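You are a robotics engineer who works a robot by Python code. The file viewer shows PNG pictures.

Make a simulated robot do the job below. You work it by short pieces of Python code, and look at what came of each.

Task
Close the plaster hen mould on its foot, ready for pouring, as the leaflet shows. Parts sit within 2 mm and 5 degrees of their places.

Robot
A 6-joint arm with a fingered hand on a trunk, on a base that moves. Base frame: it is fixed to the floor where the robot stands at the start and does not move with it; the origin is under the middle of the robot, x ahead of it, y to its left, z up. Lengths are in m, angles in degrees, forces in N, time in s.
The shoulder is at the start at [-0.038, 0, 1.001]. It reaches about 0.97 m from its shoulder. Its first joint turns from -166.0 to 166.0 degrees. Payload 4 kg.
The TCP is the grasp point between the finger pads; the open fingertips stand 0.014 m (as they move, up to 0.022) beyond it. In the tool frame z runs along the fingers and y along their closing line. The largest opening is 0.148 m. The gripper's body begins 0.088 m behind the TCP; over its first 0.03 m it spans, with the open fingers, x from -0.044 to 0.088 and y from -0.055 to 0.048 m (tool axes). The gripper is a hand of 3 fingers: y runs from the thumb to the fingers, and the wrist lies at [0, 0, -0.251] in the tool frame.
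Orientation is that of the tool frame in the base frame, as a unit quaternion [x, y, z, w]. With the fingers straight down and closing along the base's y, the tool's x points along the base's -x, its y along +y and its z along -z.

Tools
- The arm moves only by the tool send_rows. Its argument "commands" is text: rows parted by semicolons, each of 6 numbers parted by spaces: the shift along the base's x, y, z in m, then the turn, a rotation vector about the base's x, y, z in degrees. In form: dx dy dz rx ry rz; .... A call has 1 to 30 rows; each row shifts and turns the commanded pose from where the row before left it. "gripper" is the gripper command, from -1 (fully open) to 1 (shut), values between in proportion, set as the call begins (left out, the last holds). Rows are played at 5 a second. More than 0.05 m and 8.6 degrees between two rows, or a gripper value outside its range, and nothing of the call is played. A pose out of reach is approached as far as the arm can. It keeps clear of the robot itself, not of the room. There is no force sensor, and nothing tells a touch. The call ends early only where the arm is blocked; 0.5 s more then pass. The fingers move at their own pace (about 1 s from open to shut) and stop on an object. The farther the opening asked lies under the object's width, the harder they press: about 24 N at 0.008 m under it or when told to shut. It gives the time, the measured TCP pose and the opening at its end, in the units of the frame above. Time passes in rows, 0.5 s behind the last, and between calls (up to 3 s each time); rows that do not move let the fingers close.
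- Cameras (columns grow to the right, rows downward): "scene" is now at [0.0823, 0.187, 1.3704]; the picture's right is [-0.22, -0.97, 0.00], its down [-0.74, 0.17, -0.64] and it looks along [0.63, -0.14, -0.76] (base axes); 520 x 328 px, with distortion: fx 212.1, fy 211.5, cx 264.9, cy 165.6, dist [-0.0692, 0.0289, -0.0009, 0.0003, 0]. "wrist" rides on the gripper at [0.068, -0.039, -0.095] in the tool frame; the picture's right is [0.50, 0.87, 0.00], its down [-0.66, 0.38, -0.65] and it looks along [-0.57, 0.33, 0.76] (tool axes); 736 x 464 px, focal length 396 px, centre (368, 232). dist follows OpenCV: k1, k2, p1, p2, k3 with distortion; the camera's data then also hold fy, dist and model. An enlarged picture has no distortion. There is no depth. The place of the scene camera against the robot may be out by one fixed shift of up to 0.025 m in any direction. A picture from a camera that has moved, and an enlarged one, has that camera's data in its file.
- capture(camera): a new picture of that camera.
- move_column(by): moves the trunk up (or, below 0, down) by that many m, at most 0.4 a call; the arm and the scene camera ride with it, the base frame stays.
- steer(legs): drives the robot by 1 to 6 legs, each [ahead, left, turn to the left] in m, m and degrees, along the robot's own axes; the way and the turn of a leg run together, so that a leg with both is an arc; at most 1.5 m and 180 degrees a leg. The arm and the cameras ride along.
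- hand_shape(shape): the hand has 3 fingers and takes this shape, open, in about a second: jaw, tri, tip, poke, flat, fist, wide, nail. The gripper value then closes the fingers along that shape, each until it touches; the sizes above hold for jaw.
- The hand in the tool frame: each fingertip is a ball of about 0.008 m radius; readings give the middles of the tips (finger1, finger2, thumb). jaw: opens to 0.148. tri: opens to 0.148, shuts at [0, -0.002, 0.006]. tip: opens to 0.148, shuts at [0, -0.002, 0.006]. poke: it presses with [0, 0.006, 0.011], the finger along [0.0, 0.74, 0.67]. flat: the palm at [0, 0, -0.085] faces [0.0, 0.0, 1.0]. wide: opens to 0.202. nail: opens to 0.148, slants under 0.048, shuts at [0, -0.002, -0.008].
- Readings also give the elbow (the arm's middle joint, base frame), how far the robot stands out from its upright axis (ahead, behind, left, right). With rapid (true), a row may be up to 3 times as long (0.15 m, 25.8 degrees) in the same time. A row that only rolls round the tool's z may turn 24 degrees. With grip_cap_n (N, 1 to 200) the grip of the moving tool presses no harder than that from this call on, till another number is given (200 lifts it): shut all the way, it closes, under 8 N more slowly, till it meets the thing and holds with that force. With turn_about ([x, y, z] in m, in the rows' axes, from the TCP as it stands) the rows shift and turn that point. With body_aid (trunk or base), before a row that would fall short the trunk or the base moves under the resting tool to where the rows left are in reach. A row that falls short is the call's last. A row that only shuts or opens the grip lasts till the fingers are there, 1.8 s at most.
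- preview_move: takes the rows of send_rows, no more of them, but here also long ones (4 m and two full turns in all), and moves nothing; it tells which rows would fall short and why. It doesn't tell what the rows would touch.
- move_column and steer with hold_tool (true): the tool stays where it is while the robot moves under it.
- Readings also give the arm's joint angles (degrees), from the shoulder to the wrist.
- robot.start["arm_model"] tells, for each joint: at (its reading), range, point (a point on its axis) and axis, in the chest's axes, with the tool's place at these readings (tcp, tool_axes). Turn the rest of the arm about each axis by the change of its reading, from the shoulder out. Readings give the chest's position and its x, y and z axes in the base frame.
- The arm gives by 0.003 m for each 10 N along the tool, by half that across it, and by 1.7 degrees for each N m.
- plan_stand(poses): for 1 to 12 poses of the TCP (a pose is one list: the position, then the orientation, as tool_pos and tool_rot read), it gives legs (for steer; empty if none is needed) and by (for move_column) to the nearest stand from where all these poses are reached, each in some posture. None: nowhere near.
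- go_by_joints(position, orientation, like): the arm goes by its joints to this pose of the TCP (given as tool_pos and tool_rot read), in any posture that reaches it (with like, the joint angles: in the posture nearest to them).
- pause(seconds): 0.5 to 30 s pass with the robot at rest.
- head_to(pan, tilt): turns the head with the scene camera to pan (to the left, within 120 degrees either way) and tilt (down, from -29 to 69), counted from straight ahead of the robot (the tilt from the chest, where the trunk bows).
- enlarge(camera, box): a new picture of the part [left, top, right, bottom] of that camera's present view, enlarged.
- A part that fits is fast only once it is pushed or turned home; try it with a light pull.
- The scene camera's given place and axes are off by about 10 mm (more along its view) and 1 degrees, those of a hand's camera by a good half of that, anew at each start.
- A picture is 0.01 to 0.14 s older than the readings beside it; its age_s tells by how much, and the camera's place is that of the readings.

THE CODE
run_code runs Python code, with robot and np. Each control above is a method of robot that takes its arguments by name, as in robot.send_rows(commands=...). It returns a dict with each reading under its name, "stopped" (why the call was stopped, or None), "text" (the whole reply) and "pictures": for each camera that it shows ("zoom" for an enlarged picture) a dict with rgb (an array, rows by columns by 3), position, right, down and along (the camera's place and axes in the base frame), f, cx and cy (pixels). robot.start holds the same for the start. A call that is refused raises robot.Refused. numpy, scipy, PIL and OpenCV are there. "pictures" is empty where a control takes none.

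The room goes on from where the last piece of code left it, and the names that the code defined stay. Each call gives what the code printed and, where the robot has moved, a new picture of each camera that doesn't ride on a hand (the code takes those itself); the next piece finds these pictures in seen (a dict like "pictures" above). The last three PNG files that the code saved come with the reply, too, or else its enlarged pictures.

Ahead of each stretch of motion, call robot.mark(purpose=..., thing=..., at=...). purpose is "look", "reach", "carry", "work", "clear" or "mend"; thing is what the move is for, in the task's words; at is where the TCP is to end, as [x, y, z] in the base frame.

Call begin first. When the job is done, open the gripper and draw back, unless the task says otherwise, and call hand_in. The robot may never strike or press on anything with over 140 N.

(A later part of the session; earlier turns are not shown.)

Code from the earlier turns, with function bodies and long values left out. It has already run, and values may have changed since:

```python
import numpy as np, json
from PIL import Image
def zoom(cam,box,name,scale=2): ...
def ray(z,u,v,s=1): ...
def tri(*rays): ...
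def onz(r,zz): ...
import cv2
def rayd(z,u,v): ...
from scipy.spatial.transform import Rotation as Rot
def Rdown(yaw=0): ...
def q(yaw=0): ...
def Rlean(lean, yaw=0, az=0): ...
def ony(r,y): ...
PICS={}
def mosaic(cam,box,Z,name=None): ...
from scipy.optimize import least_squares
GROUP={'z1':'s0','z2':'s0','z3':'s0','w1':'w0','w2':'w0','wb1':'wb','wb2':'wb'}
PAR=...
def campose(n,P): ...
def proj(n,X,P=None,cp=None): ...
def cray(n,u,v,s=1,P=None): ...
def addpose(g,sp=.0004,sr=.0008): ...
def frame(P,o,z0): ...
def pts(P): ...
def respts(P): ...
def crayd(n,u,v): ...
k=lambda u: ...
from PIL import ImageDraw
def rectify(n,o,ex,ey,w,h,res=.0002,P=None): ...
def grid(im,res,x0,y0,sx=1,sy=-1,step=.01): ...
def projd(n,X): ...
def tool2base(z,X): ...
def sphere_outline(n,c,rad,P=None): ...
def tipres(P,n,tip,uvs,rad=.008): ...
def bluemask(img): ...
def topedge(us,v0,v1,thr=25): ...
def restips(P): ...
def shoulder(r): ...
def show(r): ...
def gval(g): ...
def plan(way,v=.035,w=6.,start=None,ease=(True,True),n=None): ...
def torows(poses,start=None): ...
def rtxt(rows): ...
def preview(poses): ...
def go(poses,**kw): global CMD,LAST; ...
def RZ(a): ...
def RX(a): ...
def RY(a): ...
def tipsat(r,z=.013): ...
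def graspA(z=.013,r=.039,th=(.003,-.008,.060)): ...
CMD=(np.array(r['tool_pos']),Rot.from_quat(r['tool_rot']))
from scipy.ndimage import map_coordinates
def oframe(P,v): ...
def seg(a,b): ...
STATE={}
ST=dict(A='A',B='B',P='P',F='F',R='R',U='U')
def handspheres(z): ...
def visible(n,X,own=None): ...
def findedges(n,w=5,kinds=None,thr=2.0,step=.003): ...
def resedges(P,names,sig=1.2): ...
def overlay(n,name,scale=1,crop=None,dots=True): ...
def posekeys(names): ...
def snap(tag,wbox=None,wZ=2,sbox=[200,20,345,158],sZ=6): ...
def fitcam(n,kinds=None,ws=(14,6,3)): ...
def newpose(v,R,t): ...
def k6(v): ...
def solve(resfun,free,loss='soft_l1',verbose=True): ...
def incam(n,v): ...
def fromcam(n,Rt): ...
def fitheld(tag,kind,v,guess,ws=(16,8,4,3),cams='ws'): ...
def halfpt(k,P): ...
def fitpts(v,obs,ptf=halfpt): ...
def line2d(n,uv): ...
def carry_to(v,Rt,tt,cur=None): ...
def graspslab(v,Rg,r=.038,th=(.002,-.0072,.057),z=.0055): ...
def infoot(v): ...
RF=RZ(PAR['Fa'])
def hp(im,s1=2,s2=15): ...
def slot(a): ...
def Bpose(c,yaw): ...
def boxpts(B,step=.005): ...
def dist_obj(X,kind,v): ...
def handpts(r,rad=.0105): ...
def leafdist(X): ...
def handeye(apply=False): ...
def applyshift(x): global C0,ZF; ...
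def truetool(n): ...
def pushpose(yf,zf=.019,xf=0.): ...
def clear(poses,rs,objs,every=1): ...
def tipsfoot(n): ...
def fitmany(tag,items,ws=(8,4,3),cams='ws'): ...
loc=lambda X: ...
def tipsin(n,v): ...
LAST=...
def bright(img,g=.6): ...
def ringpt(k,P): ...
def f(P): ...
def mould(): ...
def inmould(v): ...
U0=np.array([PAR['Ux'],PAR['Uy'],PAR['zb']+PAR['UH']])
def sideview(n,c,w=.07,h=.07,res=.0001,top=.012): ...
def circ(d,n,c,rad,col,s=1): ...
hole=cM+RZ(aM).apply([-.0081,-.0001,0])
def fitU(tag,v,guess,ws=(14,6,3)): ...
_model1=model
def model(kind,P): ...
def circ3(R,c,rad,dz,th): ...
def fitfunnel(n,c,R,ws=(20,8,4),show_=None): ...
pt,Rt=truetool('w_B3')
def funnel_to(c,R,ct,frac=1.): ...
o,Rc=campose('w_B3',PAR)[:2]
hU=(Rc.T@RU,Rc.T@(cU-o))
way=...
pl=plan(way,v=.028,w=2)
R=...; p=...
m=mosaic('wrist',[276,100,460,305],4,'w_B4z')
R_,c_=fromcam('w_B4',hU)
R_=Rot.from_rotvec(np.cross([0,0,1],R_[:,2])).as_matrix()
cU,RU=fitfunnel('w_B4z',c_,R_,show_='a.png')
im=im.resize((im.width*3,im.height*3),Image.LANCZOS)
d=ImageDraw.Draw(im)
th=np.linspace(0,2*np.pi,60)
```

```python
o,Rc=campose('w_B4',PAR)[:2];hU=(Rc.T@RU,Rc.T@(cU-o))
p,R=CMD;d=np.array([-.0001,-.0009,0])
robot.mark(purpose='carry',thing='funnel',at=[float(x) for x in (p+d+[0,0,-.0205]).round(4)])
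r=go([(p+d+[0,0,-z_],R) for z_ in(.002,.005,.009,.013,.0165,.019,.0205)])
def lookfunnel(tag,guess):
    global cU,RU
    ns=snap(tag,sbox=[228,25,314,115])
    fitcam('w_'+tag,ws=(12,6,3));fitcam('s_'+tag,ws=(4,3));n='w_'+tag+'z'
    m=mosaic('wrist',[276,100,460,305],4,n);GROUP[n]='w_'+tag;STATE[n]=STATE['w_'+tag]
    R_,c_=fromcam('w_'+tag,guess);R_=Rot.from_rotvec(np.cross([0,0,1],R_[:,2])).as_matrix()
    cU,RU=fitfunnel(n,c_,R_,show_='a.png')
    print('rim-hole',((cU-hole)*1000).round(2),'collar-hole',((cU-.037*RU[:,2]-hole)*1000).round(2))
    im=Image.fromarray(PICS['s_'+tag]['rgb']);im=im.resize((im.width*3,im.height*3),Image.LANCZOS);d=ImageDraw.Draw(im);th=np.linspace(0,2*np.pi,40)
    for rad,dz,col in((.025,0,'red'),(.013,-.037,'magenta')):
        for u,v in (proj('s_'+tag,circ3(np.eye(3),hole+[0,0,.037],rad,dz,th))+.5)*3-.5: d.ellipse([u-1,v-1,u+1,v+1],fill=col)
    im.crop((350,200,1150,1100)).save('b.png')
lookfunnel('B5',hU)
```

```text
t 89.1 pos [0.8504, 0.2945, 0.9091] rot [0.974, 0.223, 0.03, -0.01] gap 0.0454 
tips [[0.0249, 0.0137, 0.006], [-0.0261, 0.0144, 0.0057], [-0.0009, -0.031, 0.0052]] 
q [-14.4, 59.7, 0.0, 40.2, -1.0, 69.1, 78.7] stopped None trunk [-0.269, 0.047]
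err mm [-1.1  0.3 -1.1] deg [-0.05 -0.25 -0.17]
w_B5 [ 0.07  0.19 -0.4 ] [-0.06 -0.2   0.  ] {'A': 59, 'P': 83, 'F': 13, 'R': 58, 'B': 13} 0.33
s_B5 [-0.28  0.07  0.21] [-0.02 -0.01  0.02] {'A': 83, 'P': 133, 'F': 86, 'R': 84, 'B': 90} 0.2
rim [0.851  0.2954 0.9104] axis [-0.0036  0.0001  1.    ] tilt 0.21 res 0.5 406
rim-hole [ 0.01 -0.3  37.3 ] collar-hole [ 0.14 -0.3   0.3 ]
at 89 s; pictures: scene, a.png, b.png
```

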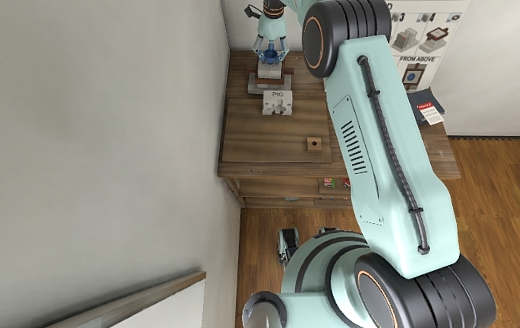

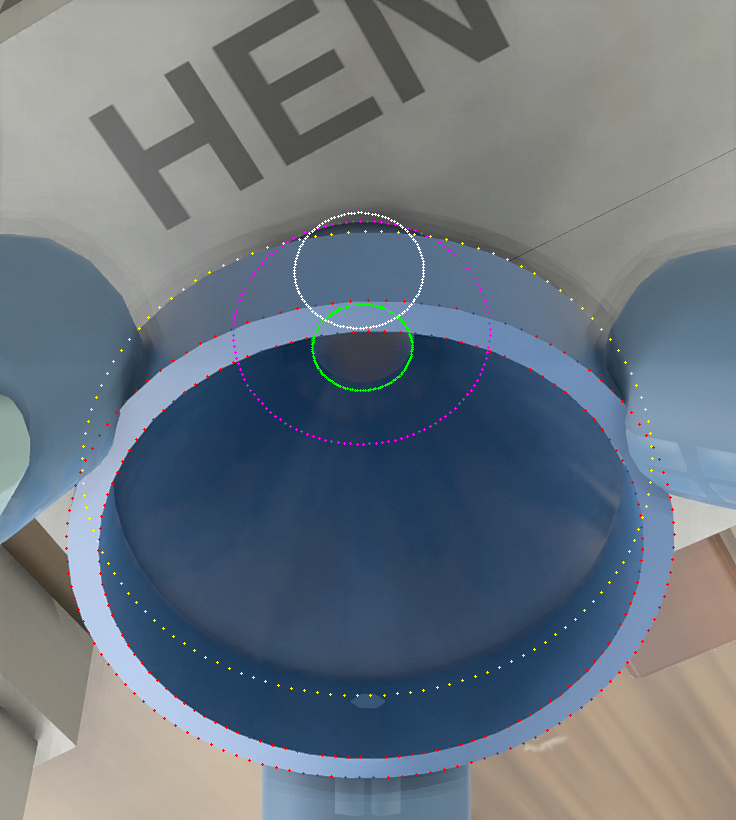

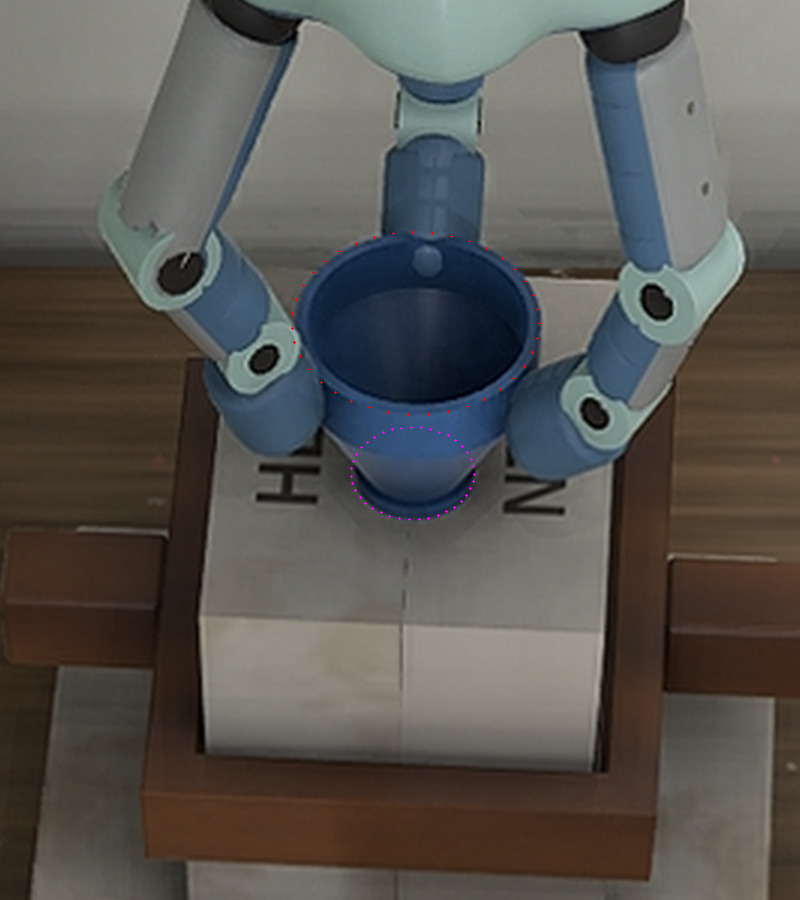

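```python
p,R=CMD
rel=[(p,R)]*2+plan([(p+[-.001,0,.025],R),(p+[-.008,-.002,.05],R)],v=.02)
robot.mark(purpose='clear',thing='funnel',at=[float(x) for x in rel[-1][0].round(4)])
r=go(rel,gripper=-1,grip_cap_n=200)
c0_,R0_=cU.copy(),RU.copy()
ns=snap('C1',sbox=[228,25,314,115])
newpose('Uf',np.eye(3),c0_-[0,0,PAR['UH']])
for n in ns: STATE[n]['U']='Uf'
fitcam('w_C1',ws=(12,6,3));fitcam('s_C1',ws=(4,3))
fitmany('C1',[('A','Af',oframe(PAR,'Aw')),('B','Bf',oframe(PAR,'Bw')),('R','Rf',oframe(PAR,'R3'))],ws=(4,3))
m=mosaic('wrist',[260,20,444,200],4,'w_C1z');GROUP['w_C1z']='w_C1';STATE['w_C1z']=STATE['w_C1']
cU,RU=fitfunnel('w_C1z',c0_,R0_,ws=(10,5,3),show_='c.png')
print('funnel rim-hole',((cU-hole)*1000).round(2),'collar in foot',(RF.inv().apply(cU-.037*RU[:,2]-slot([0,0,0]))*1000).round(2))
overlay('w_C1','a.png',dots=False);Image.fromarray(PICS['s_C1']['rgb']).resize((1050,1068),Image.LANCZOS).save('b.png')
```

```text
t 92.4 pos [0.8422, 0.2931, 0.9589] rot [0.974, 0.223, 0.03, -0.01] gap 0.1478 
tips [[0.0715, 0.0409, 0.0063], [-0.071, 0.0409, 0.0061], [-0.0001, -0.0826, 0.0063]] 
q [-14.5, 54.3, 0.0, 42.8, -1.1, 71.8, 78.9] stopped None trunk [-0.269, 0.047]
err mm [-1.3  0.9 -1.3] deg [-0.05 -0.25 -0.17]
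w_C1 [-1.32 -0.5   2.35] [ 0.07 -0.16 -0.04] {'A': 55, 'P': 200, 'F': 6, 'R': 52, 'B': 42, 'U': 65} 0.21
s_C1 [-0.46  0.14  0.38] [-0.02 -0.01  0.01] {'A': 99, 'P': 136, 'F': 85, 'R': 102, 'B': 109, 'U': 58} 0.17
w_C1 [-1.2  -0.73  2.15] [ 0.11 -0.11 -0.02] {'A': 60, 'P': 196, 'F': 7, 'R': 56, 'B': 44, 'U': 67} 0.13
s_C1 [-0.24  0.03  0.18] [-0.02 -0.01  0.02] {'A': 97, 'P': 136, 'F': 89, 'R': 97, 'B': 106, 'U': 57} 0.13
Af in foot mm [-0.1   0.25  0.21] deg [-0.16  0.02  0.19]
Bf in foot mm [-0.14  0.36  0.09] deg [   0.05   -0.03 -179.65]
Rf in foot mm [-0.49 -0.08 30.18] deg [0.14 0.05 0.11]
rim [0.851  0.2952 0.9102] axis [-0.0023  0.0003  1.    ] tilt 0.13 res 0.5 419
funnel rim-hole [-0.01 -0.46 37.06] collar in foot [-8.01 -0.08 85.06]
at 92 s; pictures: scene, c.png, a.png, b.png
```

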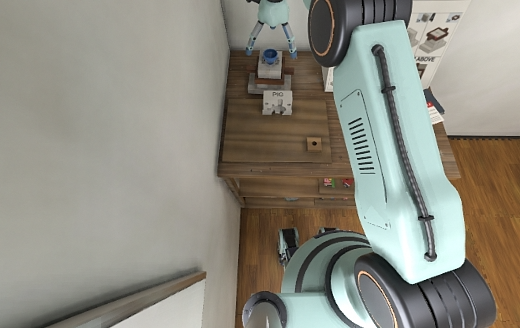

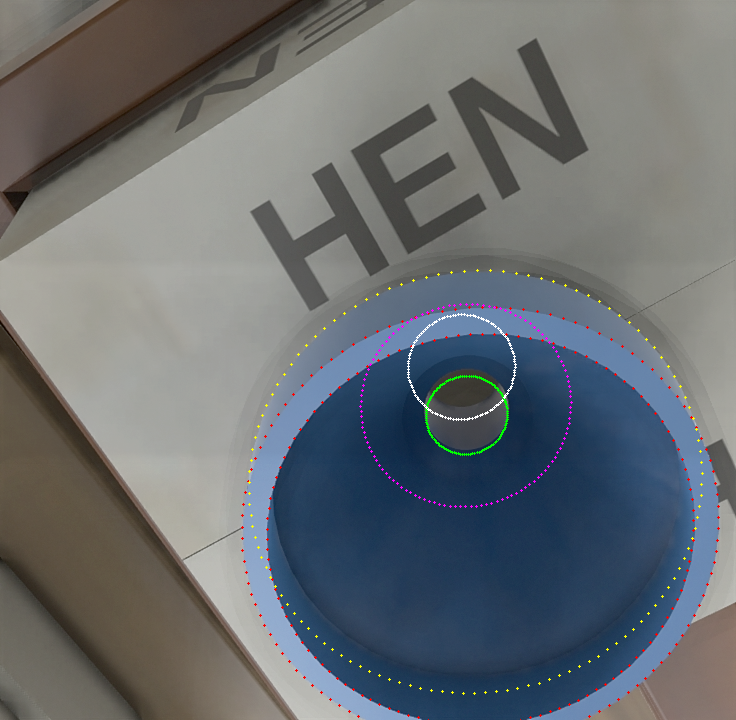

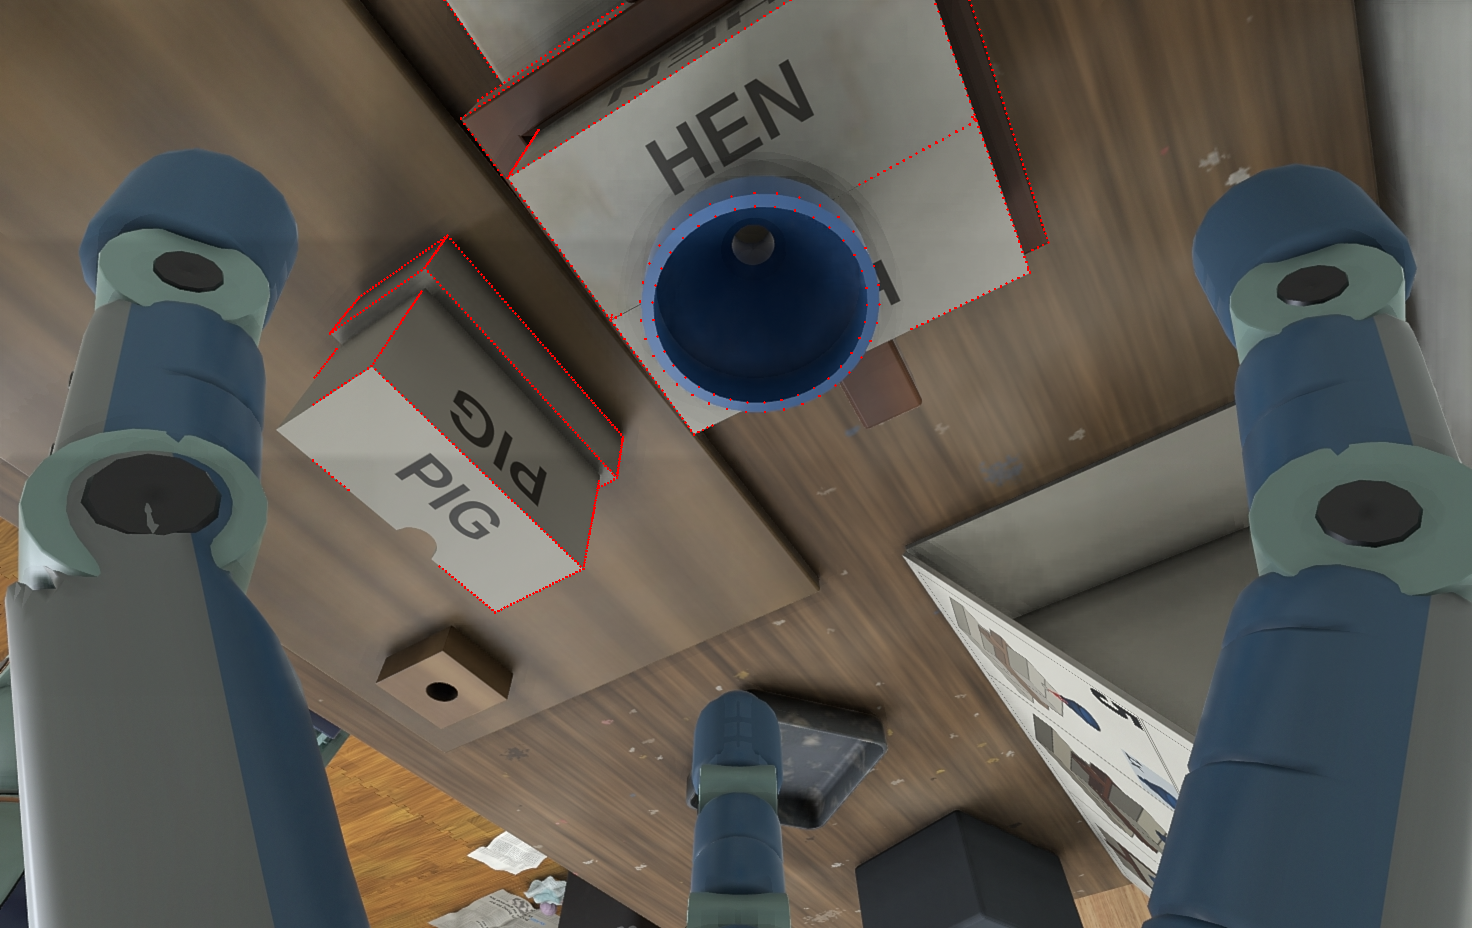

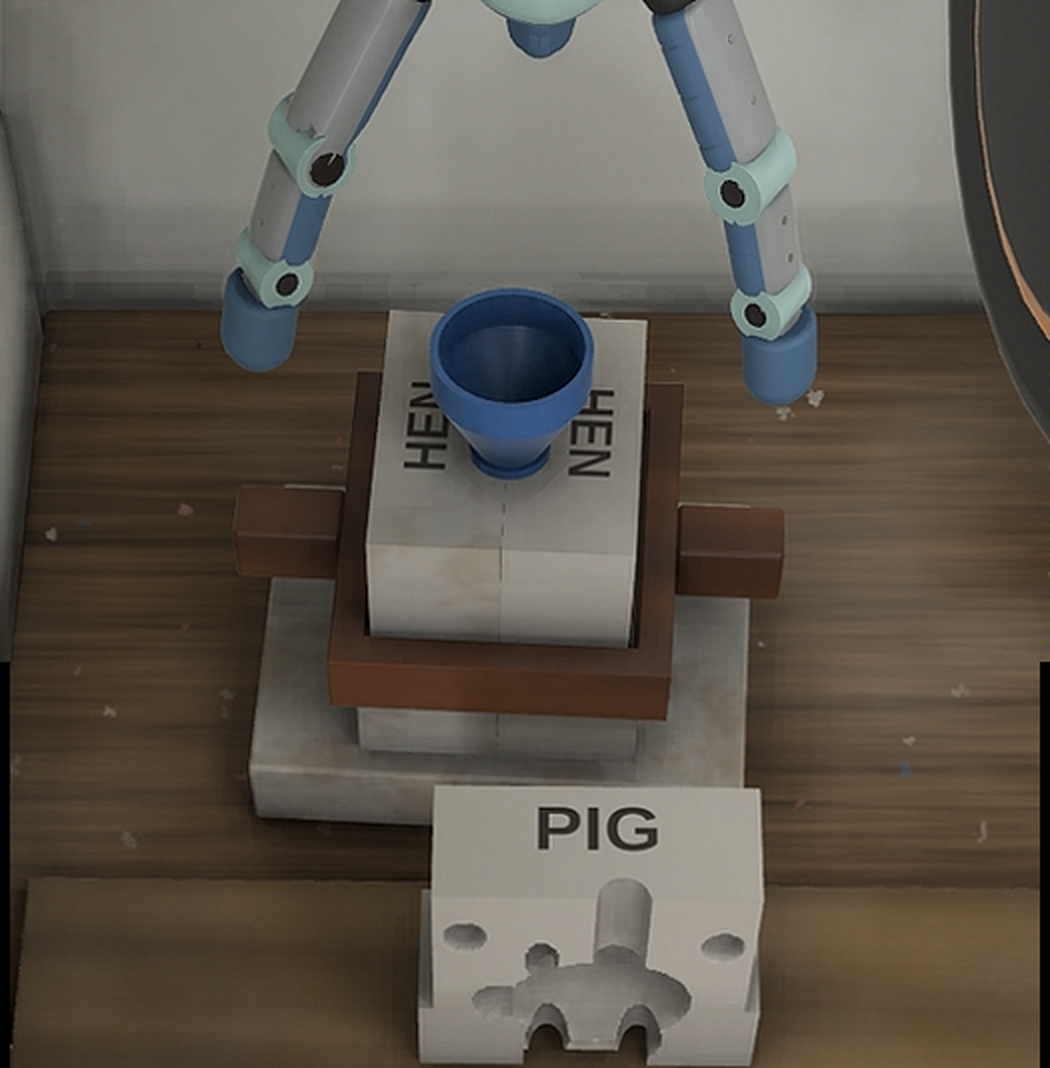

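```python
zoom('scene',[352,52,445,95],'c.png')
p,R=CMD
pl=plan([(p+[-.04,-.012,.04],R),(np.array([.64,.22,1.04]),R)],v=.035)
robot.mark(purpose='clear',thing='hen mould',at=[.64,.22,1.04])
r=go(pl)
ST.update(A='Af',B='Bf',R='Rf',U='Uf')
ns=snap('C2',sbox=[228,35,345,160])
overlay('s_C2','a.png',2,dots=False)
```

```text
t 94.6 pos [0.6391, 0.2195, 1.0387] rot [0.974, 0.224, 0.028, -0.011] gap 0.1478 
tips [[0.0715, 0.0409, 0.0063], [-0.071, 0.0409, 0.0061], [-0.0001, -0.0826, 0.0063]] 
q [-12.3, 13.6, 0.0, 103.4, -0.6, 52.0, 76.7] stopped None trunk [-0.269, 0.047]
err mm [-0.9 -0.5 -1.3] deg [ 0.01  0.   -0.06]
at 95 s; pictures: scene, c.png, a.png
```

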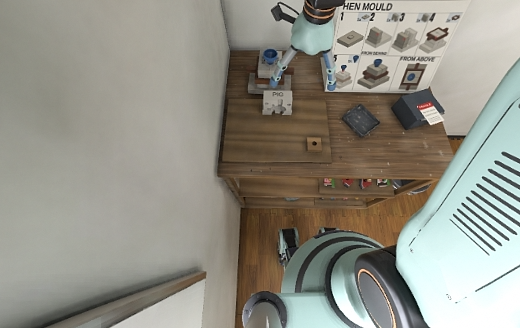

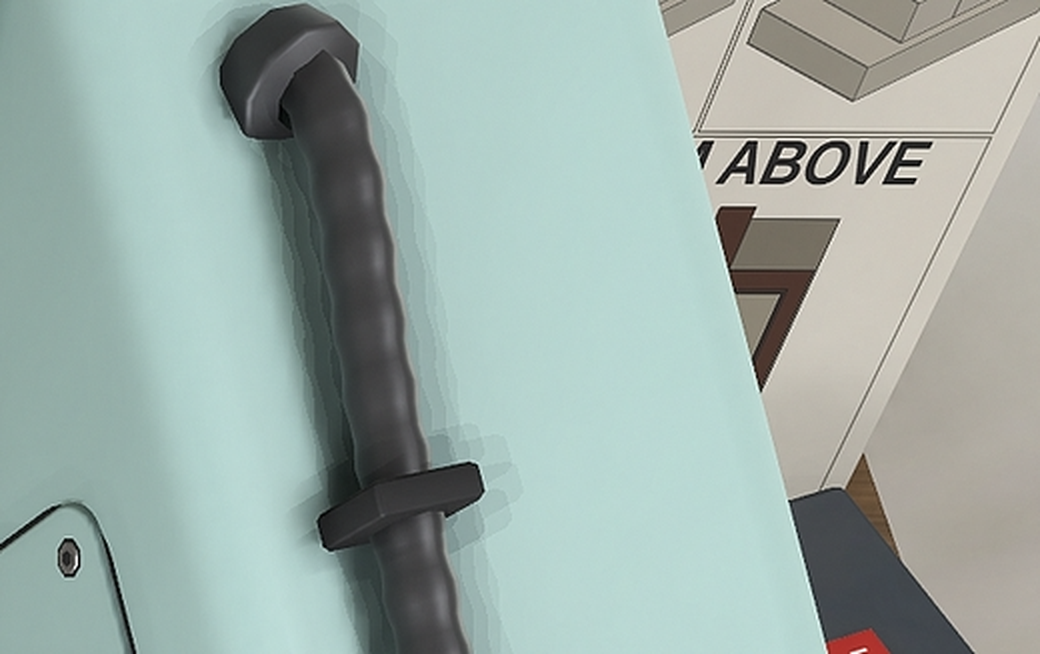

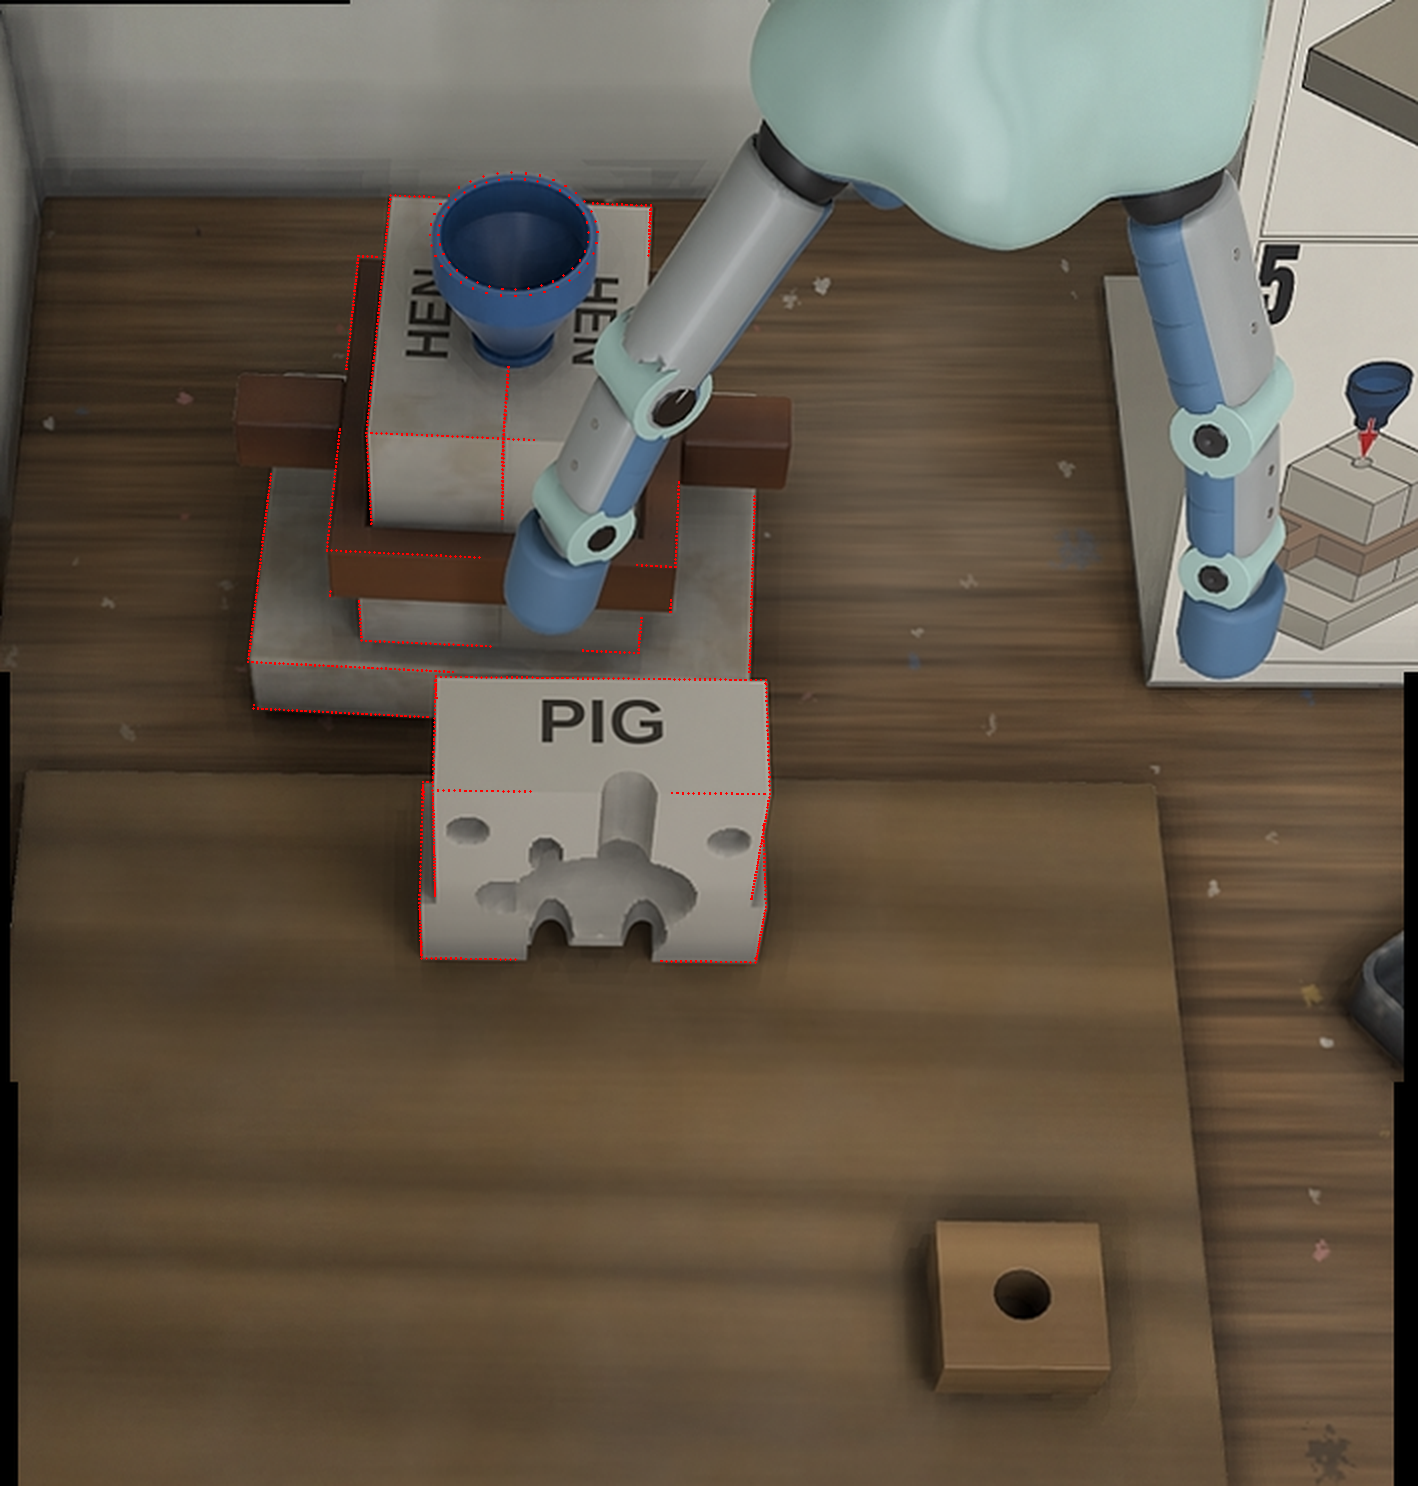

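```python
m=mosaic('scene',[322,0,475,98],6);Image.fromarray(m['rgb']).resize((int(m['rgb'].shape[1]*1.5),int(m['rgb'].shape[0]*1.5)),Image.LANCZOS).save('a.png')
```

```text
at 95 s; pictures: a.png
```

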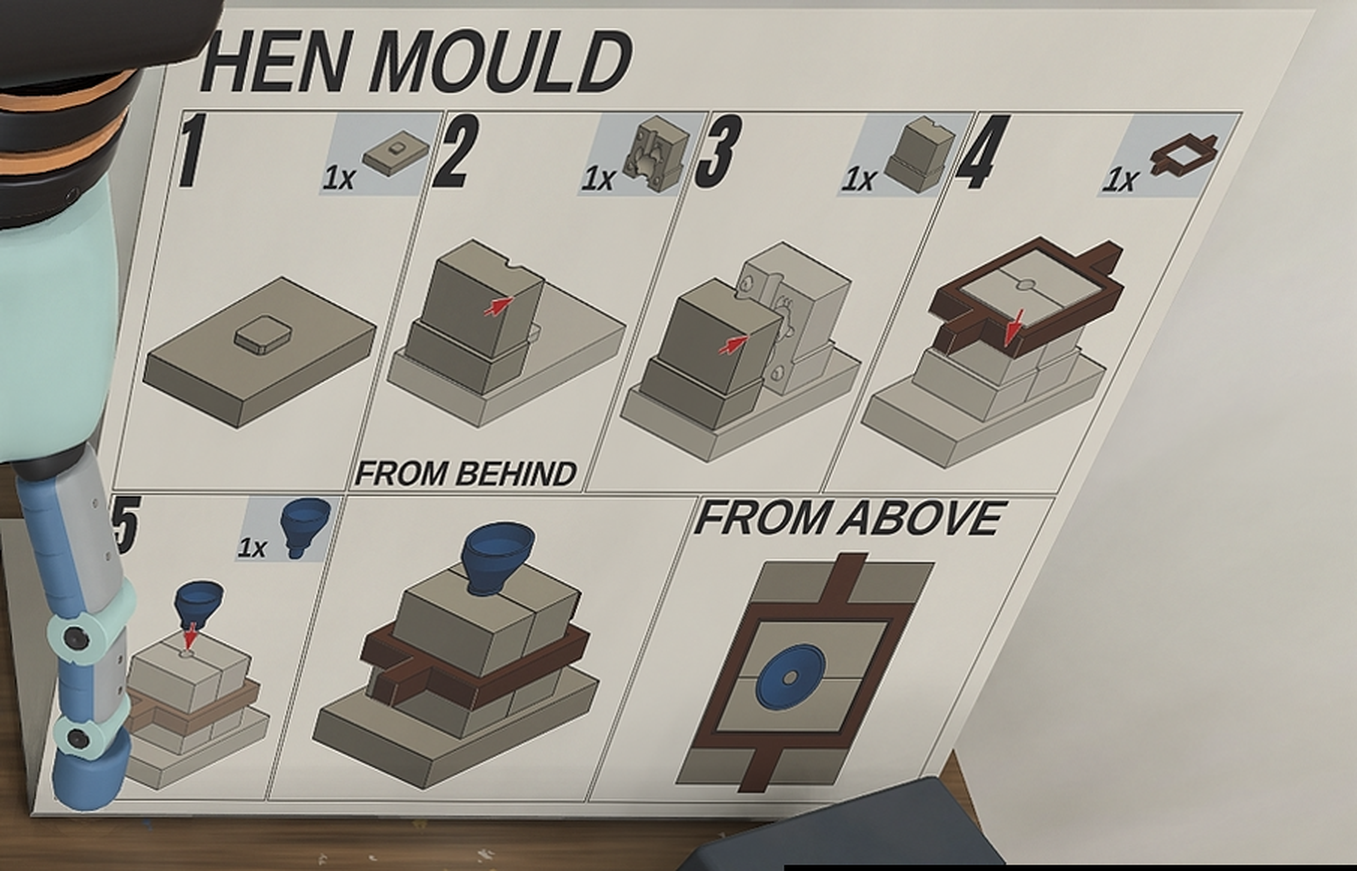

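Request:
hand_in()

```text
Handed in.
```

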